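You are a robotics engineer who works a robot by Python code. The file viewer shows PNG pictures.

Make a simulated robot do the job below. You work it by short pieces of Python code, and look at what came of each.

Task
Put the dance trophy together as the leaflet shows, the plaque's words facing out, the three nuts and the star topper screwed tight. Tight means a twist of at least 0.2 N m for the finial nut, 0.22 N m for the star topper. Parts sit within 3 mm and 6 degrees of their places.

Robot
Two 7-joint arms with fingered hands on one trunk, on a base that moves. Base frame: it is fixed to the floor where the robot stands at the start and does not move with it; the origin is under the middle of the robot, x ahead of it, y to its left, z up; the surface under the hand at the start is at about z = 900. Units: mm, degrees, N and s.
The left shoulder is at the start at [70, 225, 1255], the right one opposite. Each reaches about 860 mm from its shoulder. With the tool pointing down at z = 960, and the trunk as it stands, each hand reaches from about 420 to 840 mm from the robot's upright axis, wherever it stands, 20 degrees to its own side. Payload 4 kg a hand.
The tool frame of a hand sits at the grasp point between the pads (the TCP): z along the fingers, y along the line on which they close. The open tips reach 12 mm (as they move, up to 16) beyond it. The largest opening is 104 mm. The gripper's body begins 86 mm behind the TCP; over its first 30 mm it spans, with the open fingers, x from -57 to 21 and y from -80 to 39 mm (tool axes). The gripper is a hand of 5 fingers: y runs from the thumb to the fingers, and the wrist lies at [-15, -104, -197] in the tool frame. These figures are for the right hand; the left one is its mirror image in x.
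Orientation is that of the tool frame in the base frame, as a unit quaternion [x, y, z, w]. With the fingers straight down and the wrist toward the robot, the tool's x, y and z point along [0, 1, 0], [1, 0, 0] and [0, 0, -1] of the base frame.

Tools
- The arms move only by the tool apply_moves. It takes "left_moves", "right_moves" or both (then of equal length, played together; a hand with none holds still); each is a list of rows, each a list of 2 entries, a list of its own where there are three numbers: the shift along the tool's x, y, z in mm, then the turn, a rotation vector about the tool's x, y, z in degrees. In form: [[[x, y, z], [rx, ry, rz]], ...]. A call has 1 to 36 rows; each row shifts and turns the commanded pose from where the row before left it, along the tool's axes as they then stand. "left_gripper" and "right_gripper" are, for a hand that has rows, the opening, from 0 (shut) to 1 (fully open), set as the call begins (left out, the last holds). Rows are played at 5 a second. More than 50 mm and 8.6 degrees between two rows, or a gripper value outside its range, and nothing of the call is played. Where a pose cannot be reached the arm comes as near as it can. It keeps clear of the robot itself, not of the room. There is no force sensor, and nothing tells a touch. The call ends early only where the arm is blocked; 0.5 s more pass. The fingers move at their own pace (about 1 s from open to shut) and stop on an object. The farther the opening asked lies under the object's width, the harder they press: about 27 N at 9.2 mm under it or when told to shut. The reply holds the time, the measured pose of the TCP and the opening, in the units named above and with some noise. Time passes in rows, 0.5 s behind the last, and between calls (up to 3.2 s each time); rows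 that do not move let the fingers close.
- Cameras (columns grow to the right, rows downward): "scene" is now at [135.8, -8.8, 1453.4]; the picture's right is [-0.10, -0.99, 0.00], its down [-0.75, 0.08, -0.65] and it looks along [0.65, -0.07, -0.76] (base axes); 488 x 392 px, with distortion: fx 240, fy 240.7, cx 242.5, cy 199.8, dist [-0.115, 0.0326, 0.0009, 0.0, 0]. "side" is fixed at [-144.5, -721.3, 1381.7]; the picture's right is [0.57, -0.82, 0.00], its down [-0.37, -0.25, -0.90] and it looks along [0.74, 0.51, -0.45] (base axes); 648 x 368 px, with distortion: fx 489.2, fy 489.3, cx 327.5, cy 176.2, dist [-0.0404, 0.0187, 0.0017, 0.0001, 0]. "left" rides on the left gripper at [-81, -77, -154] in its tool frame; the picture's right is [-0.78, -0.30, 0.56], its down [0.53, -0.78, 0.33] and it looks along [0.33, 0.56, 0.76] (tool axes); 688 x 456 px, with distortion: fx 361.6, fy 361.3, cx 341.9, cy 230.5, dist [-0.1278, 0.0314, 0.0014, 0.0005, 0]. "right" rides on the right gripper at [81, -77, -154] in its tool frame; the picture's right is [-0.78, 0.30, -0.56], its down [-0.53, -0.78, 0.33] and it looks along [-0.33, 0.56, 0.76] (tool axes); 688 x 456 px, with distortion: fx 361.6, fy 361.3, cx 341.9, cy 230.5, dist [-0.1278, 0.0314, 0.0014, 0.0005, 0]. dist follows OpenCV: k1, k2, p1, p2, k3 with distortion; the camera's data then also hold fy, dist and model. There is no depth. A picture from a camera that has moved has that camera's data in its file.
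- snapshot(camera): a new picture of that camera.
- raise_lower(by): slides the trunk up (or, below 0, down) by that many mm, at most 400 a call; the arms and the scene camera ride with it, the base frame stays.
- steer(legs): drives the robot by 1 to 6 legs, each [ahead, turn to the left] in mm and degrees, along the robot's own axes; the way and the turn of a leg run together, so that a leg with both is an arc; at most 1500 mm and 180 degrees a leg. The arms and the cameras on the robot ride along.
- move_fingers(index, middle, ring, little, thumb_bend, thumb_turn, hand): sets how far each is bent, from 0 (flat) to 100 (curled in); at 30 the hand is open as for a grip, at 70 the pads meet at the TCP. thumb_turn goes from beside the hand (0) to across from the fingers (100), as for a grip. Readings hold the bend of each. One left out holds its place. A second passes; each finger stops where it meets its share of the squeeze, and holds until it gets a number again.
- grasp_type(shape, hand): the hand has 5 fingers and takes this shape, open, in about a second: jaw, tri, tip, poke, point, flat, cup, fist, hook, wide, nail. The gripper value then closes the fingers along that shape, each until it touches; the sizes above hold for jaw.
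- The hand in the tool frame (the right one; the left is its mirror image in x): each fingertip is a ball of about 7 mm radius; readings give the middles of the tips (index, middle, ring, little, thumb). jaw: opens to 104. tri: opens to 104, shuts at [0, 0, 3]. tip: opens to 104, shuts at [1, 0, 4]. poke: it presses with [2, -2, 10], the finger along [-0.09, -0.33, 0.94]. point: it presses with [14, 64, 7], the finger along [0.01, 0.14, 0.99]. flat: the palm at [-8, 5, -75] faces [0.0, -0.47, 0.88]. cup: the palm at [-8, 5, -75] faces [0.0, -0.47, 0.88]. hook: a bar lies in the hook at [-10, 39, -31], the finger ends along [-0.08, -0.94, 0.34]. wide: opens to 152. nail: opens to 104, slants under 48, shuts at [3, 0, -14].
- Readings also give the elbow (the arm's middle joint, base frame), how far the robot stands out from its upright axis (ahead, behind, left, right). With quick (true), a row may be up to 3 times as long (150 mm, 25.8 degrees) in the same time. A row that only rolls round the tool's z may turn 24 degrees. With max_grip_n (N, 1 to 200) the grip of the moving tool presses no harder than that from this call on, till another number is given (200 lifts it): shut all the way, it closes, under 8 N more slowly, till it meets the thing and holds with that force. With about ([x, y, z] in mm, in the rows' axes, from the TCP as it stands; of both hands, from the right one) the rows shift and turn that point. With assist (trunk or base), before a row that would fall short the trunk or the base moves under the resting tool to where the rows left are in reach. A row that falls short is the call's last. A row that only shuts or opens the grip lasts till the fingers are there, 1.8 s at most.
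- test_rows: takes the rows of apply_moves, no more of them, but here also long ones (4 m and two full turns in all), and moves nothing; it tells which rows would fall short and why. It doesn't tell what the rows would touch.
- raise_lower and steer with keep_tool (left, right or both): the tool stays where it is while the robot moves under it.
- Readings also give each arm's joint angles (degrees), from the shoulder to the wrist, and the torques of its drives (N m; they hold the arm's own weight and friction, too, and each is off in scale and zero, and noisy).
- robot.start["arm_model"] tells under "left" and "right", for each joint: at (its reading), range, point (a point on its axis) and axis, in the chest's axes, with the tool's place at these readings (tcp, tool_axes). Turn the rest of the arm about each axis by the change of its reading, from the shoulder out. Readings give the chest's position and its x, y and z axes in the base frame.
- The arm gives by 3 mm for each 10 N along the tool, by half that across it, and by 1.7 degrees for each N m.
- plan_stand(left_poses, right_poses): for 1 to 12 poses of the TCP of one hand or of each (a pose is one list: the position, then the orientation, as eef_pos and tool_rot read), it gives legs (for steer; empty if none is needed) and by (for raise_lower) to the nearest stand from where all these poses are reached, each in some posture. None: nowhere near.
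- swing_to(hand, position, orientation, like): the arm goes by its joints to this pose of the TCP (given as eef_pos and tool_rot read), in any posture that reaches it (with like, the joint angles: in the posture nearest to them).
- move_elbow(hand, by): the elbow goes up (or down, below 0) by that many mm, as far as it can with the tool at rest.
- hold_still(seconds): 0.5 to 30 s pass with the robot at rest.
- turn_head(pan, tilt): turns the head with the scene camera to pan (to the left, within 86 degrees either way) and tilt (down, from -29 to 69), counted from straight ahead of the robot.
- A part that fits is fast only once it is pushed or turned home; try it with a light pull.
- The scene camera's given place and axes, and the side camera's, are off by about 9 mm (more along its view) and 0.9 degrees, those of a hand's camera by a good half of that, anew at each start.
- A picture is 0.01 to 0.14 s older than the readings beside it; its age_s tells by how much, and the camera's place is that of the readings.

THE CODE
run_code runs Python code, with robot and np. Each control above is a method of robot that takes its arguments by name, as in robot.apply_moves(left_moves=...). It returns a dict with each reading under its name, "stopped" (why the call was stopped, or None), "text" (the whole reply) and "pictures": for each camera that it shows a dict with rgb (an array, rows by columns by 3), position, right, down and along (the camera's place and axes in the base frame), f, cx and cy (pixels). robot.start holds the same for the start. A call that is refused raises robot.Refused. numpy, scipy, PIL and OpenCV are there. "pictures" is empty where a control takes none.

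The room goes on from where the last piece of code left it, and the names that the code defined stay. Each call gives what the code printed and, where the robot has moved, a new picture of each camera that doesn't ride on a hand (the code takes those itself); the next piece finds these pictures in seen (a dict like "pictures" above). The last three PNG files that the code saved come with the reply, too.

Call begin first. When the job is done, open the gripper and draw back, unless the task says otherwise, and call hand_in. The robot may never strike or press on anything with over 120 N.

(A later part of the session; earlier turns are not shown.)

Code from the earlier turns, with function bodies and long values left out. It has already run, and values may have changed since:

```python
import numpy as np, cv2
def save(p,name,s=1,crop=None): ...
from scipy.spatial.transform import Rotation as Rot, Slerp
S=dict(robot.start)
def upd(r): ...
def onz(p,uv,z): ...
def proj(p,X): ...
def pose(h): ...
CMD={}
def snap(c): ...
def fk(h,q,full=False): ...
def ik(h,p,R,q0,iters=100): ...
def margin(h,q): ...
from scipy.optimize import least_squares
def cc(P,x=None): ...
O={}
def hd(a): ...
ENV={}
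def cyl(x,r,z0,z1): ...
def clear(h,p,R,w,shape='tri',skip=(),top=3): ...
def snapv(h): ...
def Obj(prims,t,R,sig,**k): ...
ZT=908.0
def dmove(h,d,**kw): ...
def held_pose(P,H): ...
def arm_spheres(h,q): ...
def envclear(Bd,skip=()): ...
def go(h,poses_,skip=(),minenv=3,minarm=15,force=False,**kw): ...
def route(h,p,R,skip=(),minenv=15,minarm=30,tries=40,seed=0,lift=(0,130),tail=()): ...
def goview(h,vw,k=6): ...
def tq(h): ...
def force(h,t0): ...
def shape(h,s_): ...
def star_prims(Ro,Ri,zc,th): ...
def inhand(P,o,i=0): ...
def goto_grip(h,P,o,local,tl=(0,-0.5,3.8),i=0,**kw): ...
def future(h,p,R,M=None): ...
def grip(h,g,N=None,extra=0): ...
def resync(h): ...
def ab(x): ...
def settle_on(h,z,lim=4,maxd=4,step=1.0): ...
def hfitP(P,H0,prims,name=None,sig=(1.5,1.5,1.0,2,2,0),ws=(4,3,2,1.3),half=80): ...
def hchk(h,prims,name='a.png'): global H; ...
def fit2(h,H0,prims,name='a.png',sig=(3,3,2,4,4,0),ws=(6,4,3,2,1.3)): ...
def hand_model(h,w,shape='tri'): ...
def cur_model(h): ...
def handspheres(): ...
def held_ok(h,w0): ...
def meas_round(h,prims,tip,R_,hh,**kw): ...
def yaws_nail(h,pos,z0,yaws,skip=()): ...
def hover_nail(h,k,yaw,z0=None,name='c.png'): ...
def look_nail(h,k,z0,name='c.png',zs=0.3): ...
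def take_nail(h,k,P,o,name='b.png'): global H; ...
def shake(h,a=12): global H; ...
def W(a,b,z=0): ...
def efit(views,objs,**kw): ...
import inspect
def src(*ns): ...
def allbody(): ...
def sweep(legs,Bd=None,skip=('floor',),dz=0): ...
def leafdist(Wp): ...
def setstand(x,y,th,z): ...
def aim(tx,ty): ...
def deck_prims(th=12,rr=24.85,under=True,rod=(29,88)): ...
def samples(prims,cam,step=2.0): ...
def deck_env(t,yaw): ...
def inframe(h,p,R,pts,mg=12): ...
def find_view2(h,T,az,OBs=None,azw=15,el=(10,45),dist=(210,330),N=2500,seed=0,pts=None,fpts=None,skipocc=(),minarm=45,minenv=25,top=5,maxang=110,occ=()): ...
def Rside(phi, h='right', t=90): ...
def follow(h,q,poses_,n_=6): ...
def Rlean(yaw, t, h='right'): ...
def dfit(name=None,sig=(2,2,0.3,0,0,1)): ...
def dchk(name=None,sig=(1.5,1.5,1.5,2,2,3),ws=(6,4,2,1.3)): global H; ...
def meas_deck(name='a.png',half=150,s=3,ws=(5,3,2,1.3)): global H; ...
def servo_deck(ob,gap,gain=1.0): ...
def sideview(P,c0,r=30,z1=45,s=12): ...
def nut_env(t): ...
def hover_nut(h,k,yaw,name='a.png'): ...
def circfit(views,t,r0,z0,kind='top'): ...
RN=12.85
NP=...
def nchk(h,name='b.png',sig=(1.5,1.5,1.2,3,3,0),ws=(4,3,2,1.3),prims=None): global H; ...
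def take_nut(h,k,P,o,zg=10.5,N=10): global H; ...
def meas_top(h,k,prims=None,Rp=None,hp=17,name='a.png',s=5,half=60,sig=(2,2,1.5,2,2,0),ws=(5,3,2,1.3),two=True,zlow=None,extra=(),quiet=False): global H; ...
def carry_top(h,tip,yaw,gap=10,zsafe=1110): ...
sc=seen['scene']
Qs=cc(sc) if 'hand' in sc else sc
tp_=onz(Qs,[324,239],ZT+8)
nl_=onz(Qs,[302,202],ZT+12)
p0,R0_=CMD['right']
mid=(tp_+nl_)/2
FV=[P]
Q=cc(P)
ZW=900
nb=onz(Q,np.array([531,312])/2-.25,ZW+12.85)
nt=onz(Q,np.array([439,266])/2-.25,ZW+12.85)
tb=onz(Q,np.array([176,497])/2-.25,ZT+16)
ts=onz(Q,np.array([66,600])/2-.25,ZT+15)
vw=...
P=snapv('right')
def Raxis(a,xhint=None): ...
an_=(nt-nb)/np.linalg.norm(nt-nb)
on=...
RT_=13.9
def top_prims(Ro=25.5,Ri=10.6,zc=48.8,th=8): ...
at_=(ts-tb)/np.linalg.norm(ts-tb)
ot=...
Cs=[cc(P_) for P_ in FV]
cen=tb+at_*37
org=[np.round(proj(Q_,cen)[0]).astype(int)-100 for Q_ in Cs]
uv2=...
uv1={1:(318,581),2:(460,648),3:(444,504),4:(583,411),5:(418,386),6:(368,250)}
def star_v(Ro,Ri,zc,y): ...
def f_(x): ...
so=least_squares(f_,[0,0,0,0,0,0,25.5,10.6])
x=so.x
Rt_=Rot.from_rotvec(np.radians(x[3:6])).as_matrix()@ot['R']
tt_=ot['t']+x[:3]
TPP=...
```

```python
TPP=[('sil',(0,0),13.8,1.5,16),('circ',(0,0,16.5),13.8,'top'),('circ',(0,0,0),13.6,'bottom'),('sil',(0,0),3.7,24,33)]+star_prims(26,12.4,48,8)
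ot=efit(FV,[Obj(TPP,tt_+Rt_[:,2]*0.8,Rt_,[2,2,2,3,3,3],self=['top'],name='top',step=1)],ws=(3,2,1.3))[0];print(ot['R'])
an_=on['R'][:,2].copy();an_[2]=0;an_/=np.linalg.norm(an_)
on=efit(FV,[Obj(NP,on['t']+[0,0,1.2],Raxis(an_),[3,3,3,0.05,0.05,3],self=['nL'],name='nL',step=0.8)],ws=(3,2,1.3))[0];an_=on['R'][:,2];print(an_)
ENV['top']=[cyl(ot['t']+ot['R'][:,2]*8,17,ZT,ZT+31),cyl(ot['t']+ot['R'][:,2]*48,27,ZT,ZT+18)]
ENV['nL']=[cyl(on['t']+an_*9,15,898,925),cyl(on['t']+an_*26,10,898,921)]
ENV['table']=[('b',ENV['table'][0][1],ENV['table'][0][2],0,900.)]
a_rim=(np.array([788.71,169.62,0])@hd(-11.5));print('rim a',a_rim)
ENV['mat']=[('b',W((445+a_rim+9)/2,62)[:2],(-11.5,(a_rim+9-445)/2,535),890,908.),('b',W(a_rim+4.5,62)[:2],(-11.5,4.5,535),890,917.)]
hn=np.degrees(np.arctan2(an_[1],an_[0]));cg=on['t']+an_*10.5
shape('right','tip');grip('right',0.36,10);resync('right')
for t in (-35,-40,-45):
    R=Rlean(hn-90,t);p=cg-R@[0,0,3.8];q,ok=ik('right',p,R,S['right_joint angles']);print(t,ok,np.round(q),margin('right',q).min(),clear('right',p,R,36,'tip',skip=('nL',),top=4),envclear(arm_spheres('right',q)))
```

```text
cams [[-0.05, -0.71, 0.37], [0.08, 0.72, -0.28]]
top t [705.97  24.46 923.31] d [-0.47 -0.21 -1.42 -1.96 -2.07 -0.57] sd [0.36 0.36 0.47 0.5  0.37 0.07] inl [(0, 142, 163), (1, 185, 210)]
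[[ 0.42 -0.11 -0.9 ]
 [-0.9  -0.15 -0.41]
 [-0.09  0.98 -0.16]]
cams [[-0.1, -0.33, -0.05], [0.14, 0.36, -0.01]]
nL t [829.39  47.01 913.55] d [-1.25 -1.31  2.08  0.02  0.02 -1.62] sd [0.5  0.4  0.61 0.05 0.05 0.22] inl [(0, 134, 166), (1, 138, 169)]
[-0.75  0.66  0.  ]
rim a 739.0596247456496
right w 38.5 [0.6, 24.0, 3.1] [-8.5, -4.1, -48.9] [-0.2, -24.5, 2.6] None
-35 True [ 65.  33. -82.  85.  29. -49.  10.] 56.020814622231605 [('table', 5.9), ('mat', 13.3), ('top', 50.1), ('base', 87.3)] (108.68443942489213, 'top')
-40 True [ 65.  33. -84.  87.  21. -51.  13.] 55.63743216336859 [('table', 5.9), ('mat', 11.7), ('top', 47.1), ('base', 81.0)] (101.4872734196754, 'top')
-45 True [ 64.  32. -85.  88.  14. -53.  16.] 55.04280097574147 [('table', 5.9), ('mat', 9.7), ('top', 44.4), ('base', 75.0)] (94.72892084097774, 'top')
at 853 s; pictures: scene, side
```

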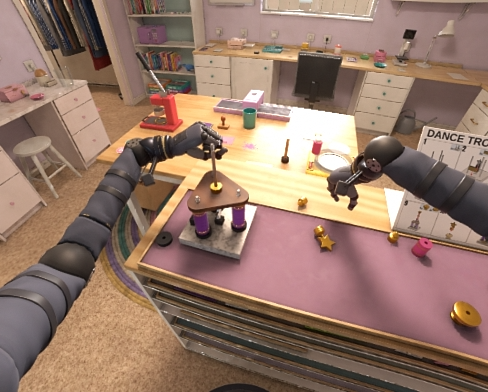

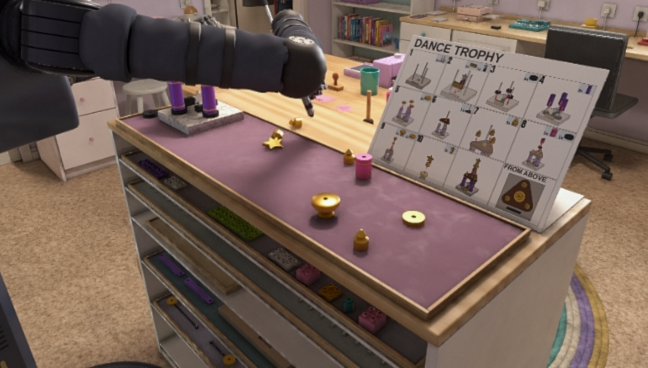

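```python
h='right';Rg=Rlean(hn-90,-42);pg=cg-Rg@[0,0,3.8]
go(h,route(h,pg+[0,0,70],Rg,tail=[(pg,Rg)]),pad=1);resync(h);go(h,[(pg+[0,0,25],Rg)],step=10,pad=1)
P=snapv(h);on2=efit(FV+[P],[Obj(NP,on['t'],on['R'],[2,2,2,0.05,0.05,2],self=['nL'],name='nL',step=0.8)],ws=(4,3,2,1.3),name='a.png',s=5,crop=(cg,55),cols=3)[0];print(on2['R'][:,2])
```

```text
path (47.9, 'nL') 164 right at [818.5  53.2 986.4] err [-1.09 -2.42  0.02] [ 0.07 -0.08  0.17] w 39.8 t 854.5
path (10.2, 'nL') 175 right at [819.2  57.1 941. ] err [-0.39  1.48 -0.38] [ 0.07 -0.08  0.17] w 39.8 t 856.2
cams [[-0.16, -0.18, -0.24], [0.05, 0.52, -0.15], [0.12, -0.34, 0.4]]
nL t [829.25  47.04 913.38] d [-0.14  0.02 -0.17  0.02  0.03 -0.6 ] sd [0.38 0.31 0.41 0.05 0.05 0.18] inl [(0, 125, 153), (1, 144, 169), (2, 133, 156)]
[-0.74  0.67  0.  ]
at 856 s; pictures: scene, side, a.png
```

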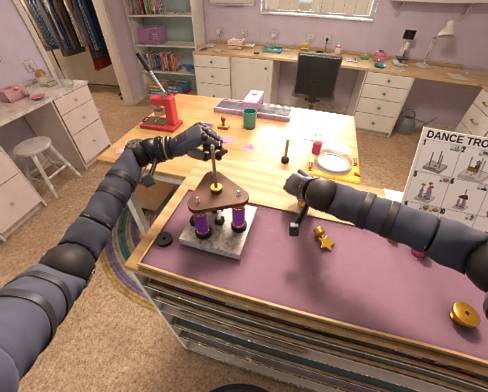

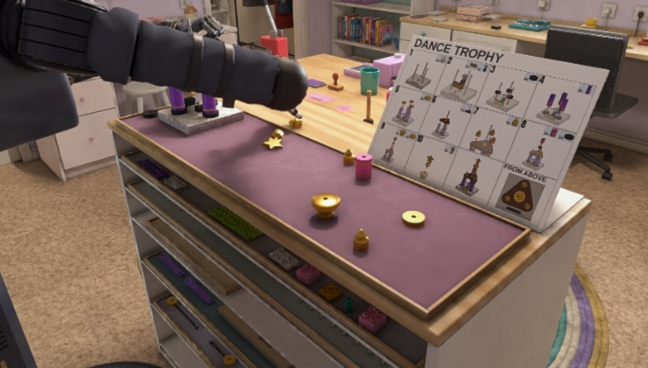

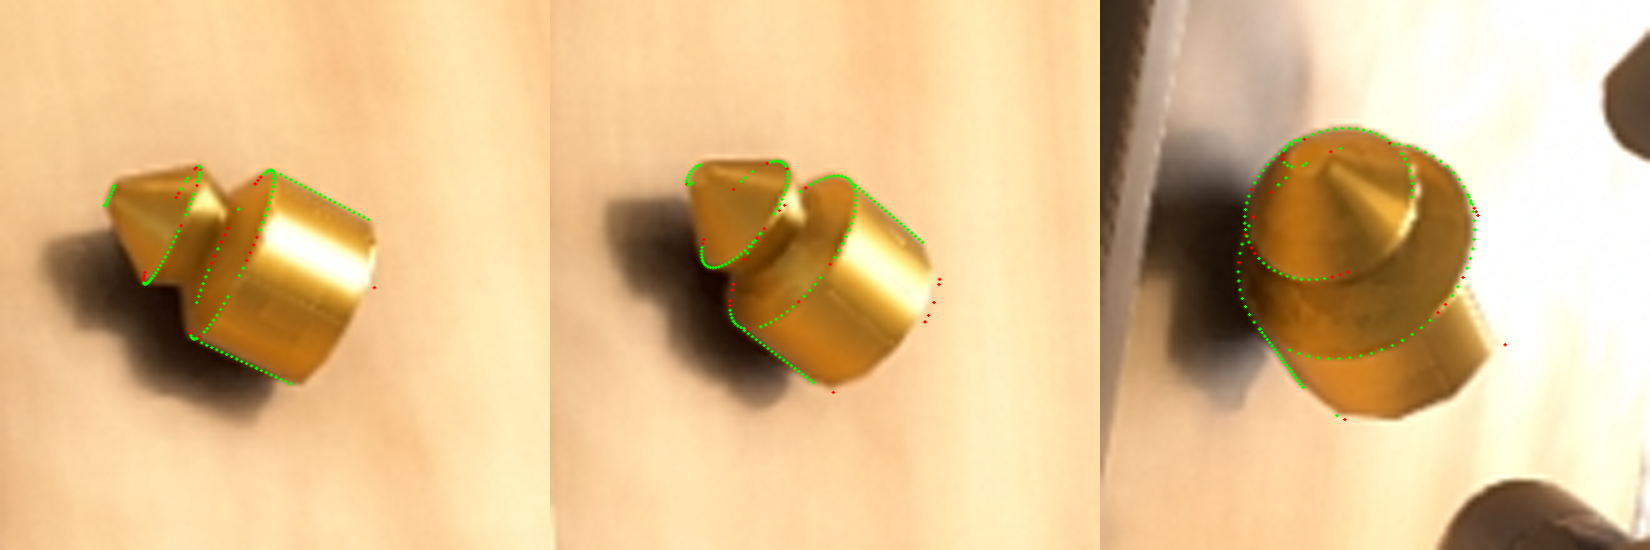

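```python
NP=[('sil',(0,0),RN,2,16.8),('circ',(0,0,17.3),RN,'top'),('circ',(0,0,1.3),12.6,'bottom'),('circ',(0,0,26.3),8.8,'top'),('circ',(0,0,35.4),1.6,'top')]
an_=on2['R'][:,2]
goto_grip(h,P,on2,an_*10.3+[0,0,4],tl=(0.3,-0.5,3.6),i=2,step=6,pad=1)
for i in range(2):
    P=snapv(h);o=efit([P],[Obj(NP,on2['t'],on2['R'],[0.3,0.3,0.3,0.05,0.05,0.5],self=['nL'],name='nL',step=0.8)],ws=(4,3,2,1.3),camsig=(1,0.04),verbose=False)[0]
    print('in tool',P['TR'].T@(o['t']+an_*10.3-P['TP']-o['cams'][0]))
    if i==0: goto_grip(h,P,o,an_*10.3,tl=(0.3,-0.5,3.6),step=4,pad=1)
H=inhand(P,o)
grip(h,20.5/104,10);upd(robot.hold_still(seconds=1))
def hfit(h,prims,name='b.png',sig=(1.5,1.5,1.5,3,3,3),ws=(5,3,2,1.3),cz=14,half=70,s=5):
    global H
    P=snapv(h);t,R=held_pose(P,H)
    o=efit([P],[Obj(prims,t,R,sig,name='x',step=0.8,self=list(ENV))],ws=ws,name=name,s=s,crop=(t+R[:,2]*cz,half),verbose=False,camsig=(0.01,0.001))[0]
    H=inhand(P,o);print('t',P['t'],'grip pt',H[0]+H[1][:,2]*10.3,'axis',H[1][:,2],'at',o['t'],'w',S[h+'_gripper_width'],S[h+'_fingertips'][0],S[h+'_fingertips'][1],S[h+'_fingertips'][4]);return o
o=hfit(h,NP,'a.png')
```

```text
shift [  0.99  -1.38 -21.23]
right at [819.8  54.3 920.1] err [-0.78  0.06 -0.05] [ 0.07 -0.08  0.17] w 39.8 t 857.3
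in tool [2.79 0.48 7.12]
shift [ 1.03  0.4  -4.28]
right at [822.4  55.5 916.7] err [0.79 0.86 0.83] [ 0.07 -0.08  0.17] w 39.8 t 858.3
in tool [ 0.8  -0.32  3.57]
right w 22.2 [0.4, 16.1, 3.7] [-8.4, -4.3, -51.6] [0.0, -17.6, 2.3] None
t 861.0 grip pt [ 2.28 -0.13  3.82] axis [ 0.68 -0.05 -0.73] at [831.06  47.72 911.79] w 22.5 [0.3, 16.6, 3.9] [-8.2, -2.5, -56.8] [0.2, -17.7, 2.6]
at 861 s; pictures: scene, side, a.png
```

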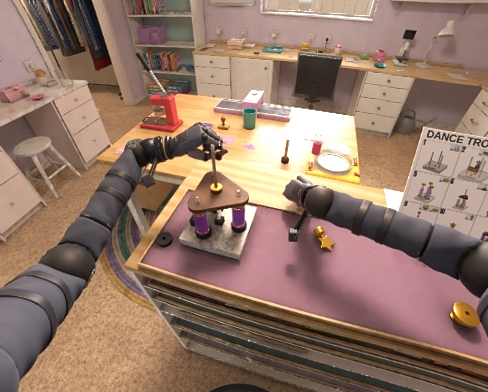

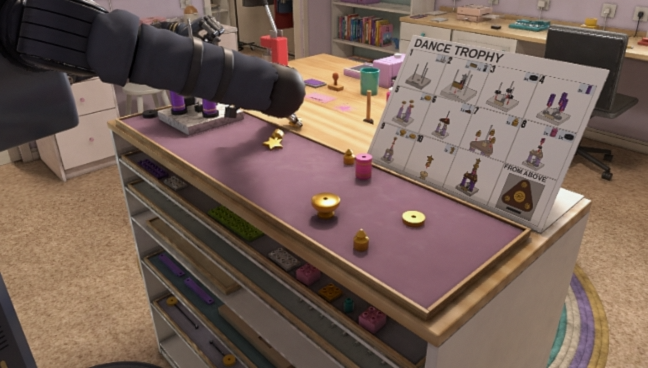

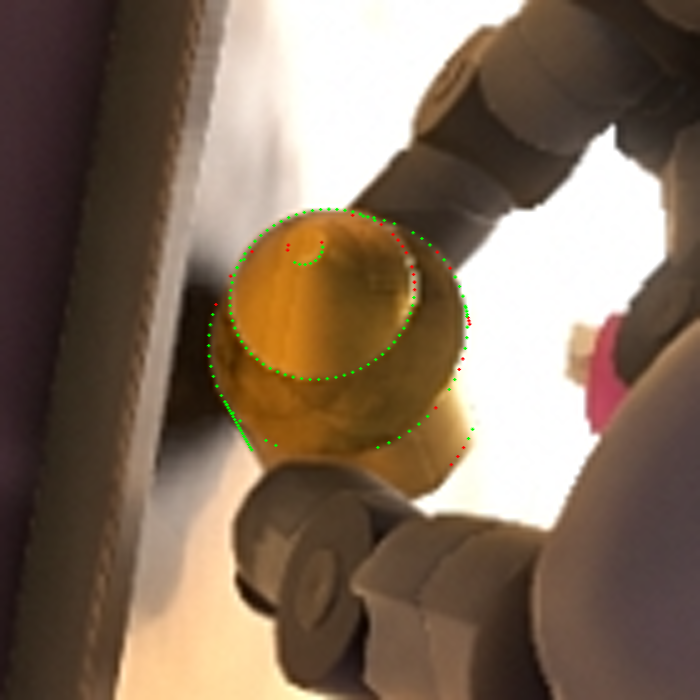

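```python
ENV.pop('nL');dmove(h,[0,0,8],step=3,pad=1);o=hfit(h,NP,None)
upd(robot.apply_moves(right_moves=[[list(CMD[h][1].T@np.array(d)),[0,0,0]] for d in ([0,0,15],[0,0,-15],[8,0,0],[-8,0,0])*2]));o=hfit(h,NP,None)
upd(robot.hold_still(seconds=6));o=hfit(h,NP,'a.png')
```

```text
right at [822.4  54.3 924. ] err [ 0.79 -0.34  0.13] [ 0.07 -0.08  0.17] w 20.4 t 862.3
t 862.3 grip pt [ 2.2  -0.13  3.59] axis [ 0.73 -0.01 -0.68] at [831.21  47.36 919.17] w 20.4 [0.3, 16.6, 3.9] [-8.9, -2.7, -54.0] [0.2, -17.7, 2.6]
t 864.4 grip pt [ 2.03 -0.    4.56] axis [ 0.79 -0.01 -0.61] at [831.69  47.33 919.14] w 21.0 [0.3, 16.6, 3.9] [-8.5, -3.6, -52.1] [0.2, -17.7, 2.6]
t 870.4 grip pt [ 2.38 -0.49  3.81] axis [ 0.83 -0.02 -0.55] at [831.02  47.54 920.01] w 21.1 [0.3, 16.6, 3.9] [-7.6, -4.3, -54.0] [0.2, -17.7, 2.6]
at 870 s; pictures: scene, side, a.png
```

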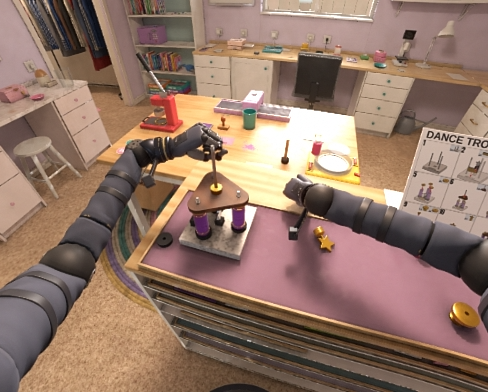

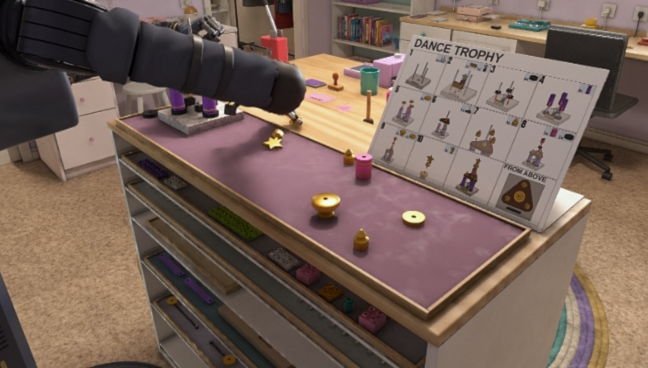

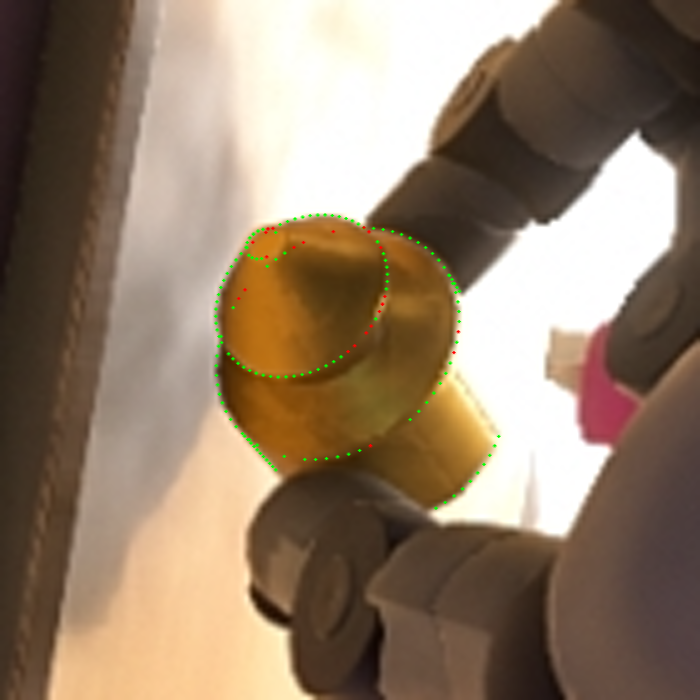

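```python
spot=np.array([575,70,ZT])
for t in (45,50,55,60):
    R=Rlean(35,t);p=spot+[0,0,10.5]-R@[1.5,0,3.8];M=hand_model(h,30,'tip');far=np.linalg.norm(M[:,:3],axis=1)>30;Wp=M[:,:3]@R.T+p
    print(t,round((Wp[far,2]-M[far,3]).min()-ZT,1),clear(h,p,R,30,'tip',skip=('mat','table')))
resync(h);p0,R0_=CMD[h];Rf=Rlean(35,55);pf=spot+[0,0,10.5]-Rf@[1.5,0,3.8]
ps=[(p0+[0,0,45],R0_),(np.r_[760,40,1000],Rlean(42,5)),(pf+[20,0,55],Rf)]
go(h,ps,step=22,astep=7,pad=1);assert S['right_gripper_width']>17
resync(h);o=hfit(h,NP,'a.png',sig=(1.5,1.5,1.5,5,5,5),ws=(7,5,3,2,1.3));print('tilt',np.degrees(o['R'][:2,2]))
```

```text
45 5.7 [('top', -1.8), ('n1', 124.5), ('pk', 126.7)]
50 0.0 [('top', -7.2), ('n1', 108.1), ('pk', 110.1)]
55 -5.6 [('top', -12.1), ('n1', 92.3), ('pk', 94.4)]
60 -11.3 [('top', -16.7), ('n1', 77.7), ('pk', 80.1)]
path (31.4, 'top') 173 right at [596.7  67.1 977.5] err [-0.58  0.35  3.05] [-0.12  0.22 -0.37] w 21.3 t 875.7
t 875.7 grip pt [ 1.77 -0.33  4.6 ] axis [ 0.84 -0.02 -0.54] at [594.09  70.39 967.04] w 21.3 [0.3, 16.6, 3.9] [-7.6, -4.3, -54.0] [0.2, -17.7, 2.6]
tilt [-1.98  1.09]
at 876 s; pictures: scene, side, a.png
```

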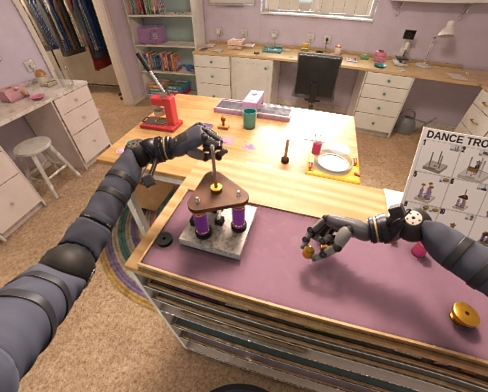

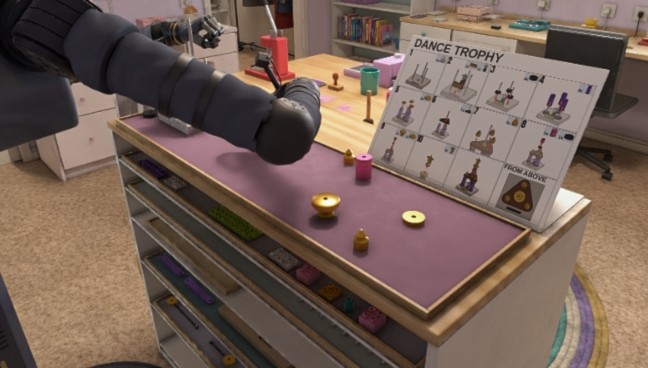

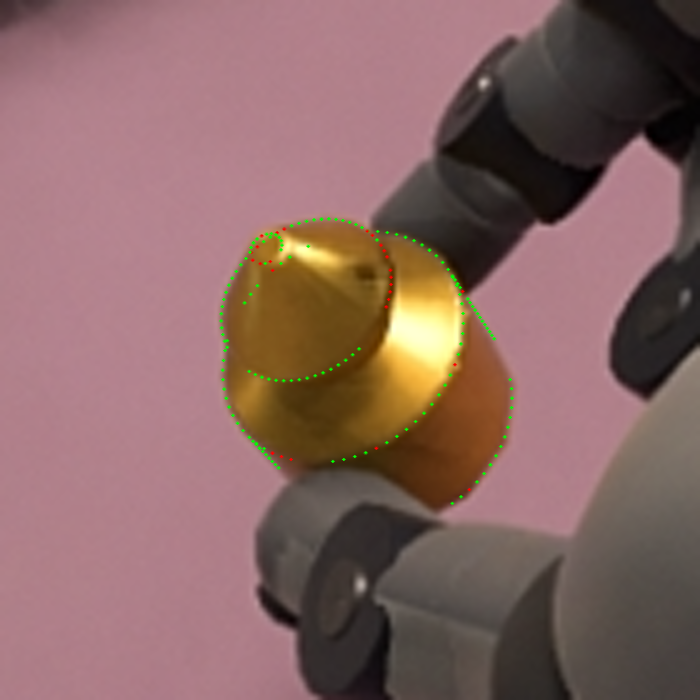

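```python
spot=np.array([535,40,ZT]);Rf=Rlean(12,42);gp=H[0]+H[1][:,2]*10.3;pf=spot+[0,0,10.5]-Rf@gp
M=hand_model(h,30,'tip');far=np.linalg.norm(M[:,:3],axis=1)>30;Wp=M[:,:3]@Rf.T+pf
print(round((Wp[far,2]-M[far,3]).min()-ZT,1),clear(h,pf,Rf,30,'tip',skip=('mat','table')),envclear(future(h,pf,Rf),skip=('mat','table')))
go(h,[(pf+[0,0,40],Rf),(pf+[0,0,10],Rf)],step=15,pad=1);resync(h);o=hfit(h,NP,None);print('tilt',np.degrees(o['R'][:2,2]))
gz=(o['t']+o['R'][:,2]*10.3)[2];t0=tq(h);dmove(h,[0,0,-(gz-ZT-13)],step=3,pad=1,verbose=False)
for i in range(5):
    o=hfit(h,NP,'a.png',sig=(1.5,1.5,1.5,5,5,5),ws=(7,5,3,2,1.3));F=force(h,t0);gz=(o['t']+o['R'][:,2]*10.3)[2];print('tilt',np.degrees(o['R'][:2,2]),'gz',gz-ZT,F)
    if np.degrees(np.linalg.norm(o['R'][:2,2]))<4 or F[2]<-5 or gz-ZT<9.8: break
    dmove(h,[0,0,-1.2],pad=1,verbose=False)
```

```text
7.4 [('top', 54.2), ('cup', 125.4), ('n1', 161.8)] (56.368054656929004, 'top')
path (12.3, 'mat') 273 right at [536.4  36.9 929.1] err [ 0.16  1.13 -1.64] [ 0.01 -0.1   0.05] w 21.3 t 878.2
t 878.2 grip pt [ 1.3  -0.3   4.77] axis [ 0.86 -0.01 -0.52] at [536.84  37.4  916.46] w 21.3 [0.3, 16.6, 3.9] [-7.6, -4.3, -54.0] [0.2, -17.7, 2.6]
tilt [-3.97 16.08]
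t 878.9 grip pt [ 1.   -0.04  5.27] axis [ 0.86 -0.   -0.51] at [536.37  38.5  911.18] w 21.3 [0.3, 16.6, 3.9] [-7.6, -4.3, -54.0] [0.2, -17.7, 2.6]
tilt [-3.88 16.49] gz 13.015685013152051 [ 1.14  2.02 -1.6 ]
t 879.6 grip pt [0.84 0.14 5.67] axis [ 0.83 -0.   -0.56] at [535.3   38.81 908.61] w 21.3 [0.3, 16.6, 3.9] [-7.6, -4.3, -54.0] [0.2, -17.7, 2.6]
tilt [-3.11 13.67] gz 10.596635760951585 [-0.07 -0.26  0.32]
t 880.1 grip pt [ 1.26 -0.26  4.86] axis [ 0.79 -0.   -0.61] at [535.6   38.57 909.14] w 21.3 [0.3, 16.6, 3.9] [-7.6, -4.3, -54.0] [0.2, -17.7, 2.6]
tilt [-2.29  9.9 ] gz 11.27279561014825 [ 0.66  1.62 -1.51]
t 880.6 grip pt [ 1.55 -0.11  4.62] axis [ 0.76 -0.   -0.65] at [535.5   39.71 908.71] w 21.3 [0.3, 16.6, 3.9] [-7.6, -4.3, -54.0] [0.2, -17.7, 2.6]
tilt [-1.8   7.12] gz 10.925234701519571 [-1.16 -0.37 -0.72]
t 881.1 grip pt [ 1.95 -0.15  4.16] axis [ 0.74  0.01 -0.67] at [535.28  39.6  908.93] w 21.7 [0.3, 16.6, 3.9] [-7.6, -4.3, -54.0] [0.2, -17.7, 2.6]
tilt [-0.81  6.06] gz 11.173441159496974 [ 0.53  1.68 -3.67]
at 882 s; pictures: scene, side, a.png
```

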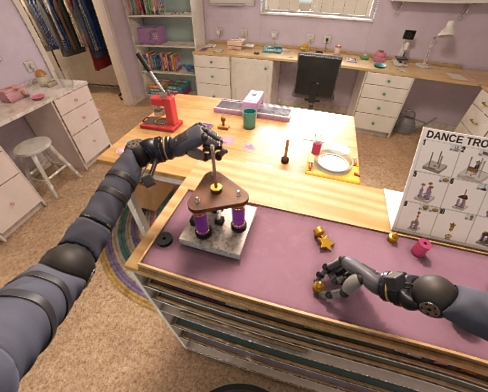

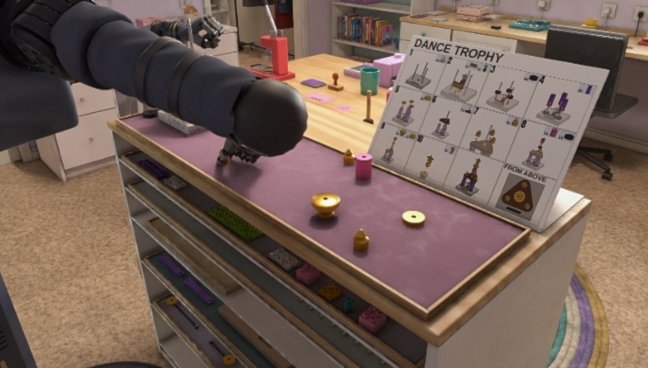

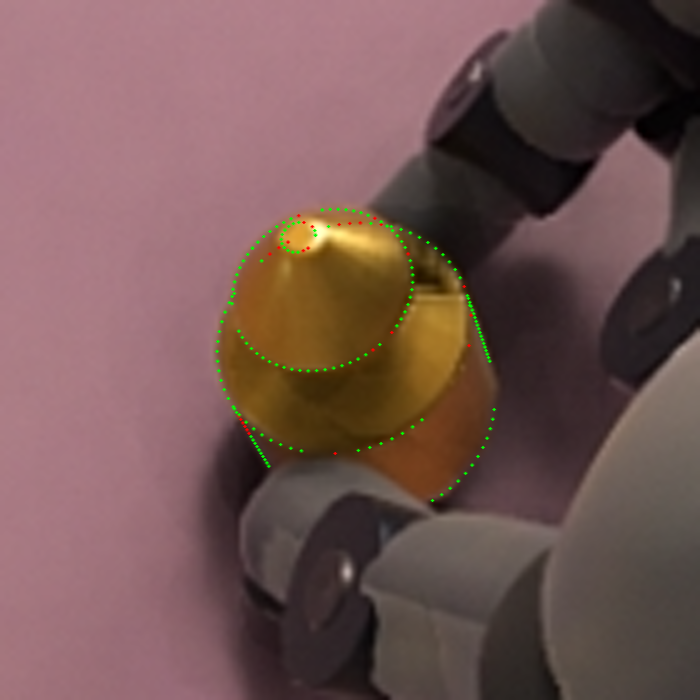

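```python
dmove(h,[0,0,0.6],pad=1,verbose=False);grip(h,0.38);dmove(h,[0,-15,45],step=8,pad=1)
P=snapv(h);o=efit([P],[Obj(NP,np.r_[o['t'][:2],ZT],np.eye(3),[2,2,0.3,2,2,0],name='nL',step=0.8)],ws=(5,3,2,1.3),name='a.png',s=5,crop=(o['t']+[0,0,17],55))[0]
O['nL']=np.r_[o['t'][:2],ZT+35];ENV['nL']=nut_env(np.r_[o['t'][:2],ZT])
at_=ot['R'][:,2];ht=np.degrees(np.arctan2(at_[1],at_[0]))%360;print(ht)
cgT=ot['t']+at_*41.5;print(cgT)
for t in (-25,-35,-45):
    R=Rlean(ht-90,t);p=cgT-R@[0,0,3.8];q,ok=ik('right',p,R,S['right_joint angles'])
    M=hand_model(h,25,'tip');L=(M[:,:3]@R.T+p-ot['t'])@ot['R'];V=star_v(26,12.4,48,0)
    E=np.vstack([V[i]+(V[(i+1)%10]-V[i])*s_+[0,y_,0] for i in range(10) for s_ in np.linspace(0,1,12) for y_ in (-4,0,4)])
    far=np.linalg.norm(M[:,:3]-[0,0,3.8],axis=1)>25;d=(np.linalg.norm(L[:,None]-E[None],axis=2)-M[:,3:]).min(1)
    print(t,ok,np.round(q),round(margin('right',q).min()),clear('right',p,R,36,'tip',skip=('top',),top=3),'star clear',np.round([d[~far].min(),d[far].min()],1))
for t in (55,65,75):
    R=Rlean(25,t);p=np.array([600,0,ZT+41.5])-R@[0,0,3.8];M=hand_model(h,30,'tip');Wp=M[:,:3]@R.T+p;print(t,round((Wp[:,2]-M[:,3]).min()-ZT,1))
```

```text
right w 43.9 [1.1, 28.6, 3.8] [-7.6, -4.4, -47.6] [0.4, -28.6, 3.1] None
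right at [536.6  21.6 962.5] err [-0.7   0.31 -0.78] [-0.06 -0.21 -0.11] w 38.7 t 885.5
cams [[-0.02, 0.08, 0.07]]
nL t [535.61  38.28 907.98] d [ 0.33 -1.32 -0.02  0.54  0.05 -0.  ] sd [0.54 0.53 0.28 0.27 0.3  0.  ] inl [(0, 170, 189)]
204.27295697278177
[668.64   7.63 916.6 ]
-25 True [ 50.  53. -59.  93. 104. -62. -98.] 51 [('mat', 0.9), ('table', 8.9), ('nL', 74.9)] star clear [0.  2.6]
-35 True [  44.   57.  -57.   98.  106.  -52. -106.] 46 [('mat', 0.9), ('table', 8.9), ('nL', 64.9)] star clear [-0.   2.2]
-45 True [  37.   60.  -55.  101.  110.  -43. -118.] 43 [('mat', 1.0), ('table', 9.0), ('nL', 54.6)] star clear [-0.4  1.1]
55 26.6
65 15.6
75 5.1
at 886 s; pictures: scene, side, a.png
```

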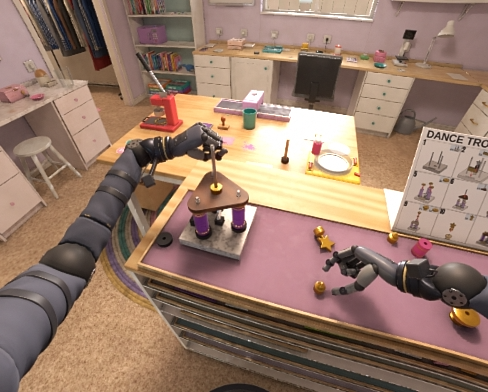

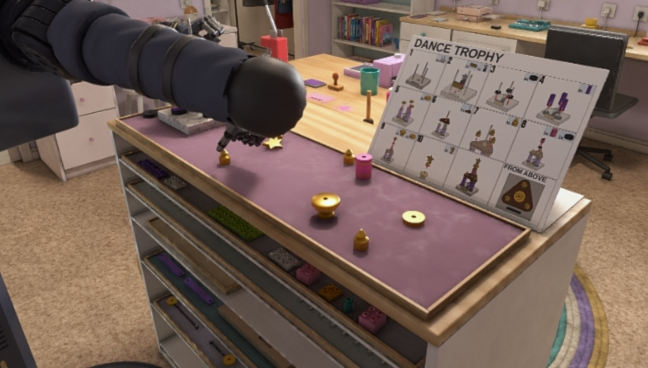

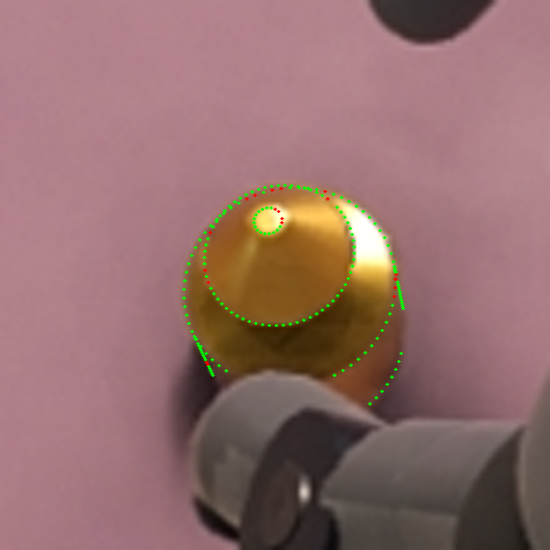

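```python
Rg=Rlean(ht-90,-35);pg=cgT-Rg@[0,0,3.8]+[0,0,0.6]
spotT=np.array([650,70,ZT]);RfT=Rlean(25,64);pfT=spotT+[0,0,41.5]-RfT@[0,0,3.8]
print(envclear(future(h,pfT,RfT),skip=('top','mat')))
grip(h,0.35);resync(h)
ps_=[(pg+[0,0,50],Rlean(ht-100,-15)),(pg+[-10,20,75],Rlean(70,25)),(pfT+[0,0,30],RfT),(pfT,RfT)]
go(h,route(h,pg+[0,0,80],Rg,tail=[(pg,Rg)]+ps_),pad=1);resync(h);go(h,[(pg+[0,0,28],Rg)],step=10,pad=1);print(S['right_joint angles'],S['right_elbow'])
P=snapv(h);ot2=efit(FV+[P],[Obj(TPP,ot['t'],ot['R'],[2,2,2,2,2,2],self=['top'],name='top',step=1)],ws=(4,3,2,1.3),name='a.png',s=3,crop=(cgT,100),cols=3)[0];print(ot2['R'],ot2['t']+ot2['R'][:,2]*41.5)
```

```text
(24.64316201874192, 'table')
right w 35.1 [1.5, 25.1, 4.6] [-8.9, -4.0, -46.7] [0.5, -24.9, 3.1] None
Traceback (most recent call last):
  File "code62", line 3, in resync
    P=snapv(h);CMD[h]=(P['TP'].copy(),P['TR'].copy())
  File "code32", line 109, in snapv
    P=_snapv(h);P['HS']=handspheres();fimg(P);return P
  File "code25", line 3, in snapv
    P=view(h)
  File "code15", line 4, in view
    P=snap(h);P['tp'],P['tR']=pose(h);P['hand']=h;P['q']=list(S[h+'_joint angles']);P['fk']=fk(h,P['q']);P['cmd']=CMD[h];P['t']=S['time_s'];V[h].append(P)
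                                                                                                                                            ~^^^
IndexError: only integers, slices (`:`), ellipsis (`...`), numpy.newaxis (`None`) and integer or boolean arrays are valid indices
at 886 s; pictures: scene, side
```

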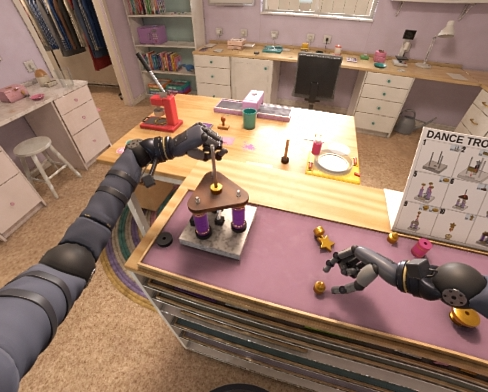

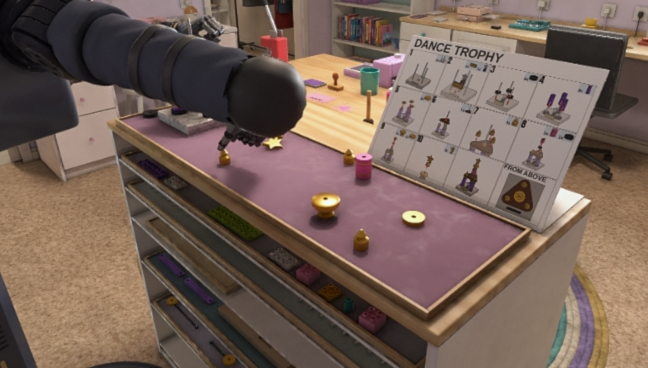

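```python
def view(h):
    P=snap(h);P['tp'],P['tR']=pose(h);P['hand']=h;P['q']=list(S[h+'_joint angles']);P['fk']=fk(h,P['q']);P['cmd']=CMD[h];P['t']=S['time_s'];return P
import types,dis
def gl(code):
    s_={i.argval for i in dis.get_instructions(code) if i.opname=='LOAD_GLOBAL'}
    for c_ in code.co_consts:
        if isinstance(c_,types.CodeType): s_|=gl(c_)
    return s_
def deps(fs):
    seen_=set();data=set();st=list(fs)
    while st:
        n_=st.pop()
        if n_ in seen_ or n_ not in globals(): continue
        seen_.add(n_);v_=globals()[n_]
        if inspect.isfunction(v_) and v_.__code__.co_filename.startswith('code'): st+=list(gl(v_.__code__))
        elif not callable(v_) and not inspect.ismodule(v_): data.add(n_)
    return sorted(data)
print(deps(['go','route','resync','efit','meas_top','hfit','take_nut','find_view2','goview','check_base','force','grip','clear','goto_grip','hover','take','take_nail','hover_nail']))
resync(h)
go(h,route(h,pg+[0,0,80],Rg,tail=[(pg,Rg)]+ps_),pad=1);resync(h);go(h,[(pg+[0,0,28],Rg)],step=10,pad=1);print(S['right_joint angles'],S['right_elbow'])
P=snapv(h);ot2=efit(FV+[P],[Obj(TPP,ot['t'],ot['R'],[2,2,2,2,2,2],self=['top'],name='top',step=1)],ws=(4,3,2,1.3),name='a.png',s=3,crop=(cgT,100),cols=3)[0];print(ot2['R'],ot2['t']+ot2['R'][:,2]*41.5)
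```

```text
['AM', 'B3', 'CAM', 'CMD', 'DIM', 'DKM', 'DPT', 'ENV', 'GP', 'H', 'LEAF', 'NP', 'O', 'RB', 'RCT', 'RN', 'ROD', 'RODFREE', 'S', 'XC', 'ZK', 'ZT', 'robot']
Traceback (most recent call last):
  File "code169", line 21, in <module>
    go(h,route(h,pg+[0,0,80],Rg,tail=[(pg,Rg)]+ps_),pad=1);resync(h);go(h,[(pg+[0,0,28],Rg)],step=10,pad=1);print(S['right_joint angles'],S['right_elbow'])
                                               ^^^
NameError: name 'ps_' is not defined
at 886 s; pictures: none, as the robot has not moved
```

```python
ps_=[(pg+[0,0,50],Rlean(ht-100,-15)),(pg+[-10,20,75],Rlean(70,25)),(pfT+[0,0,30],RfT),(pfT,RfT)]
go(h,route(h,pg+[0,0,80],Rg,tail=[(pg,Rg)]+ps_),pad=1);resync(h);go(h,[(pg+[0,0,28],Rg)],step=10,pad=1);print(S['right_joint angles'],S['right_elbow'])
P=snapv(h);ot2=efit(FV+[P],[Obj(TPP,ot['t'],ot['R'],[2,2,2,2,2,2],self=['top'],name='top',step=1)],ws=(4,3,2,1.3),name='a.png',s=3,crop=(cgT,100),cols=3)[0];print(ot2['R'],ot2['t']+ot2['R'][:,2]*41.5)
```

```text
path (21.2, 'nL') 270 right at [666.4   7.3 999. ] err [-0.25  0.57 -1.31] [0.16 0.28 0.01] w 35.3 t 890.3
path (11.5, 'top') 277 right at [667.1   8.3 949.4] err [0.45 1.57 1.09] [ 0.13 -0.1  -0.03] w 35.3 t 891.9
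[48.7, 58.9, -59.5, 100.5, 107.1, -52.5, -103.6] [357.6, -298.1, 1141.3]
cams [[0.38, -0.68, 0.66], [0.42, 0.7, 0.22], [-0.82, -0.03, -0.88]]
top t [706.33  24.5  923.37] d [0.36 0.04 0.06 1.11 1.13 0.19] sd [0.3  0.31 0.33 0.16 0.14 0.06] inl [(0, 140, 156), (1, 202, 222), (2, 216, 249)]
[[ 0.42 -0.09 -0.9 ]
 [-0.9  -0.17 -0.41]
 [-0.11  0.98 -0.15]] [668.93   7.66 917.07]
at 892 s; pictures: scene, side, a.png
```

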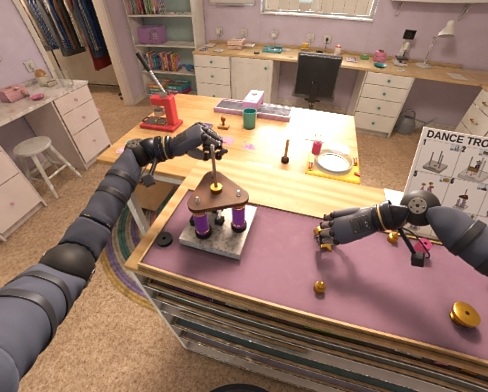

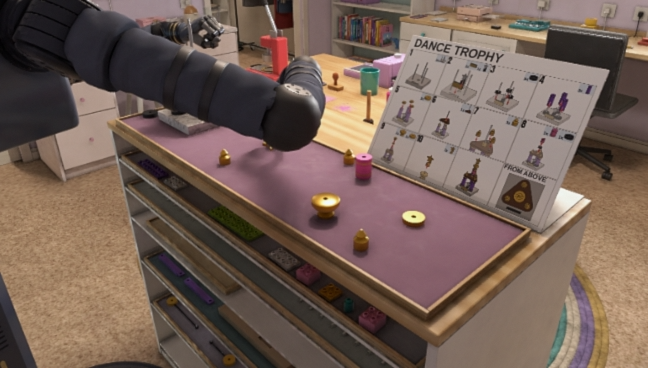

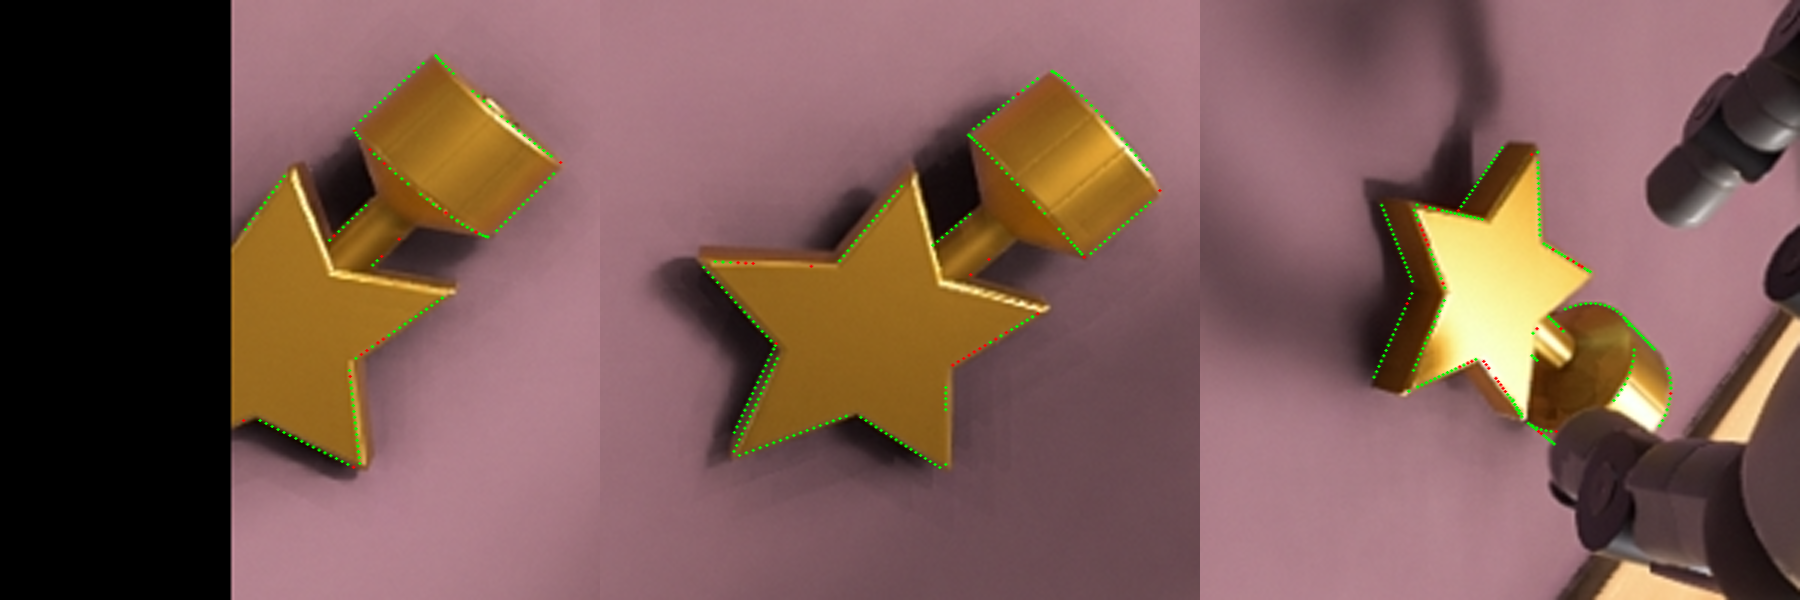

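```python
at_=ot2['R'][:,2]
goto_grip(h,P,ot2,at_*41.3+[0,0,4],tl=(0.5,0,3.7),i=2,step=6,pad=1)
for i in range(3):
    P=snapv(h);o=efit([P],[Obj(TPP,ot2['t'],ot2['R'],[0.2,0.2,0.2,0.2,0.2,0.2],self=['top'],name='top',step=1)],ws=(4,3,2,1.3),camsig=(1,0.04),verbose=False)[0]
    e_=o['t']+at_*41.3-P['TP']-o['cams'][0]-P['TR']@[0.5,0,3.7];print('star - tips',e_)
    if i>0 and np.linalg.norm(e_)<0.9: break
    if i<2: dmove(h,e_*(0.9 if i==0 else 0.6),step=4,pad=1,verbose=False)
H=inhand(P,o)
grip(h,20.5/104,10);upd(robot.hold_still(seconds=1))
def tfit(name='a.png',sig=(2,2,2,4,4,4),ws=(7,5,3,2,1.3)):
    o=hfit(h,TPP,name,sig=sig,ws=ws,cz=40,half=110,s=4);print('   notch pt',H[0]+H[1][:,2]*41.3,'alpha',np.degrees(np.arctan2(H[1][0,2],-H[1][2,2])),'tilt',np.degrees(o['R'][:2,2]));return o
o=tfit()
```

```text
shift [  1.63  -1.35 -23.67]
right at [668.4   5.3 923.6] err [ 0.12 -0.08 -1.04] [ 0.13 -0.1  -0.03] w 35.3 t 893.1
star - tips [-0.62  0.88 -2.54]
star - tips [ 0.22 -1.02 -0.7 ]
star - tips [-0.46 -0.29 -0.73]
right w 22.7 [0.6, 17.3, 4.2] [-9.0, -3.8, -52.3] [-0.2, -18.8, 3.1] None
t 896.7 grip pt [-26.47  -0.84  17.38] axis [ 0.9   0.02 -0.45] at [706.72  22.38 925.97] w 22.4 [0.6, 17.3, 4.2] [-8.8, -2.5, -56.7] [-0.2, -18.8, 3.1]
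   notch pt [ 1.28 -0.16  3.58] alpha 63.55425767645894 tilt [-52.12 -22.1 ]
at 897 s; pictures: scene, side, a.png
```

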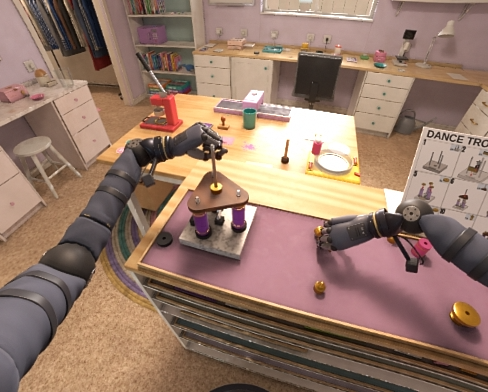

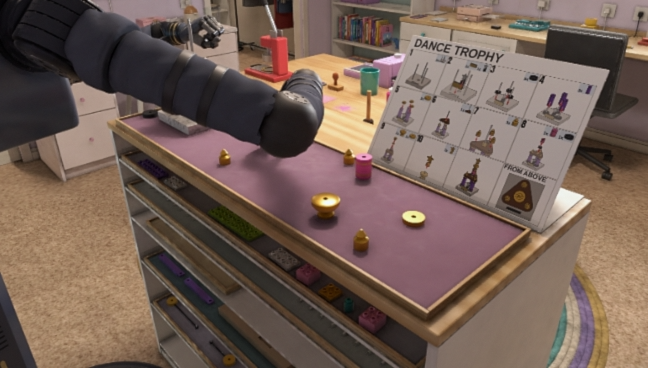

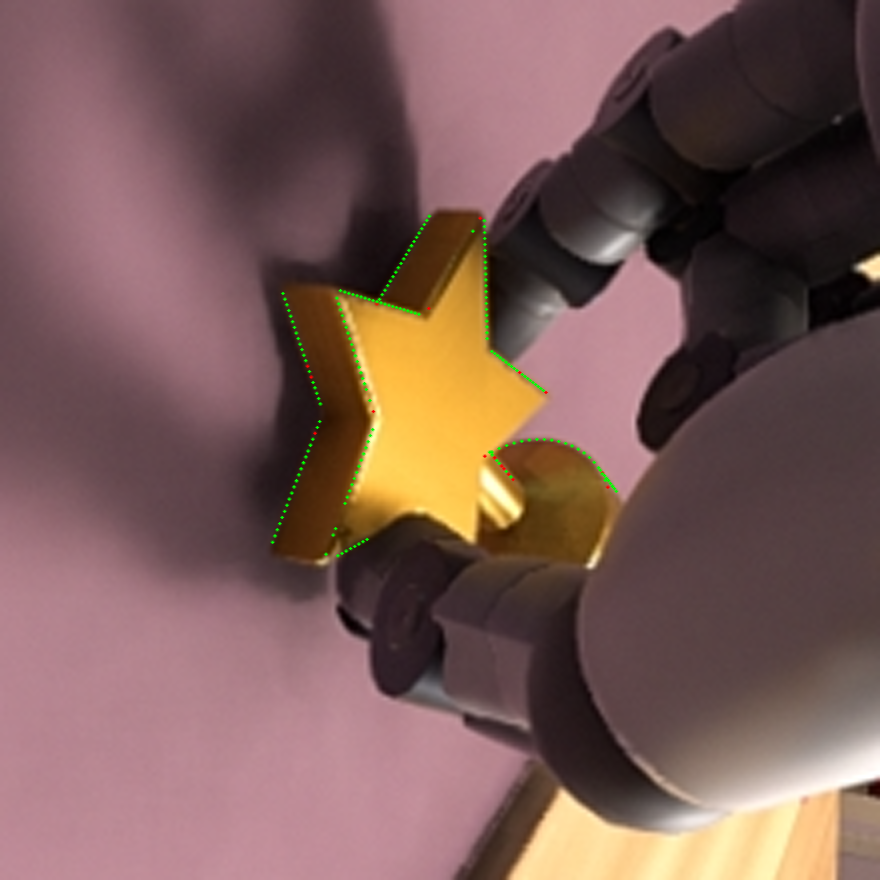

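```python
ENV.pop('top');resync(h);p0,R0_=CMD[h];pin=p0+R0_@[0.5,0,3.7]
def tpose(xy,yaw,lean,alpha,gap):
    beta=np.radians(90-(alpha-lean));R=Rlean(yaw,lean);z=ZT+max(41.3*np.sin(beta)+13.8*abs(np.cos(beta)),9)+gap
    return (np.r_[xy,z]-R@[0.5,0,3.7],R)
go(h,[(p0+[0,0,8],R0_),tpose(pin[:2],ht-90,-10,63.5,7)],step=4,astep=5,pad=1,minenv=-2);o=tfit();assert S['right_gripper_width']>17
```

```text
path (12.6, 'mat') 257 right at [669.5   6.4 942.9] err [-0.09 -0.43 -0.79] [-0.61 -0.23  0.37] w 22.1 t 899.7
t 899.7 grip pt [-27.14  -0.84  18.02] axis [ 0.89  0.02 -0.45] at [706.47  21.44 927.78] w 22.1 [0.6, 17.3, 4.2] [-7.8, -2.0, -57.8] [-0.2, -18.8, 3.1]
   notch pt [ 0.58 -0.24  4.16] alpha 63.43020220118666 tilt [-50.47 -21.71]
at 900 s; pictures: scene, side, a.png
```

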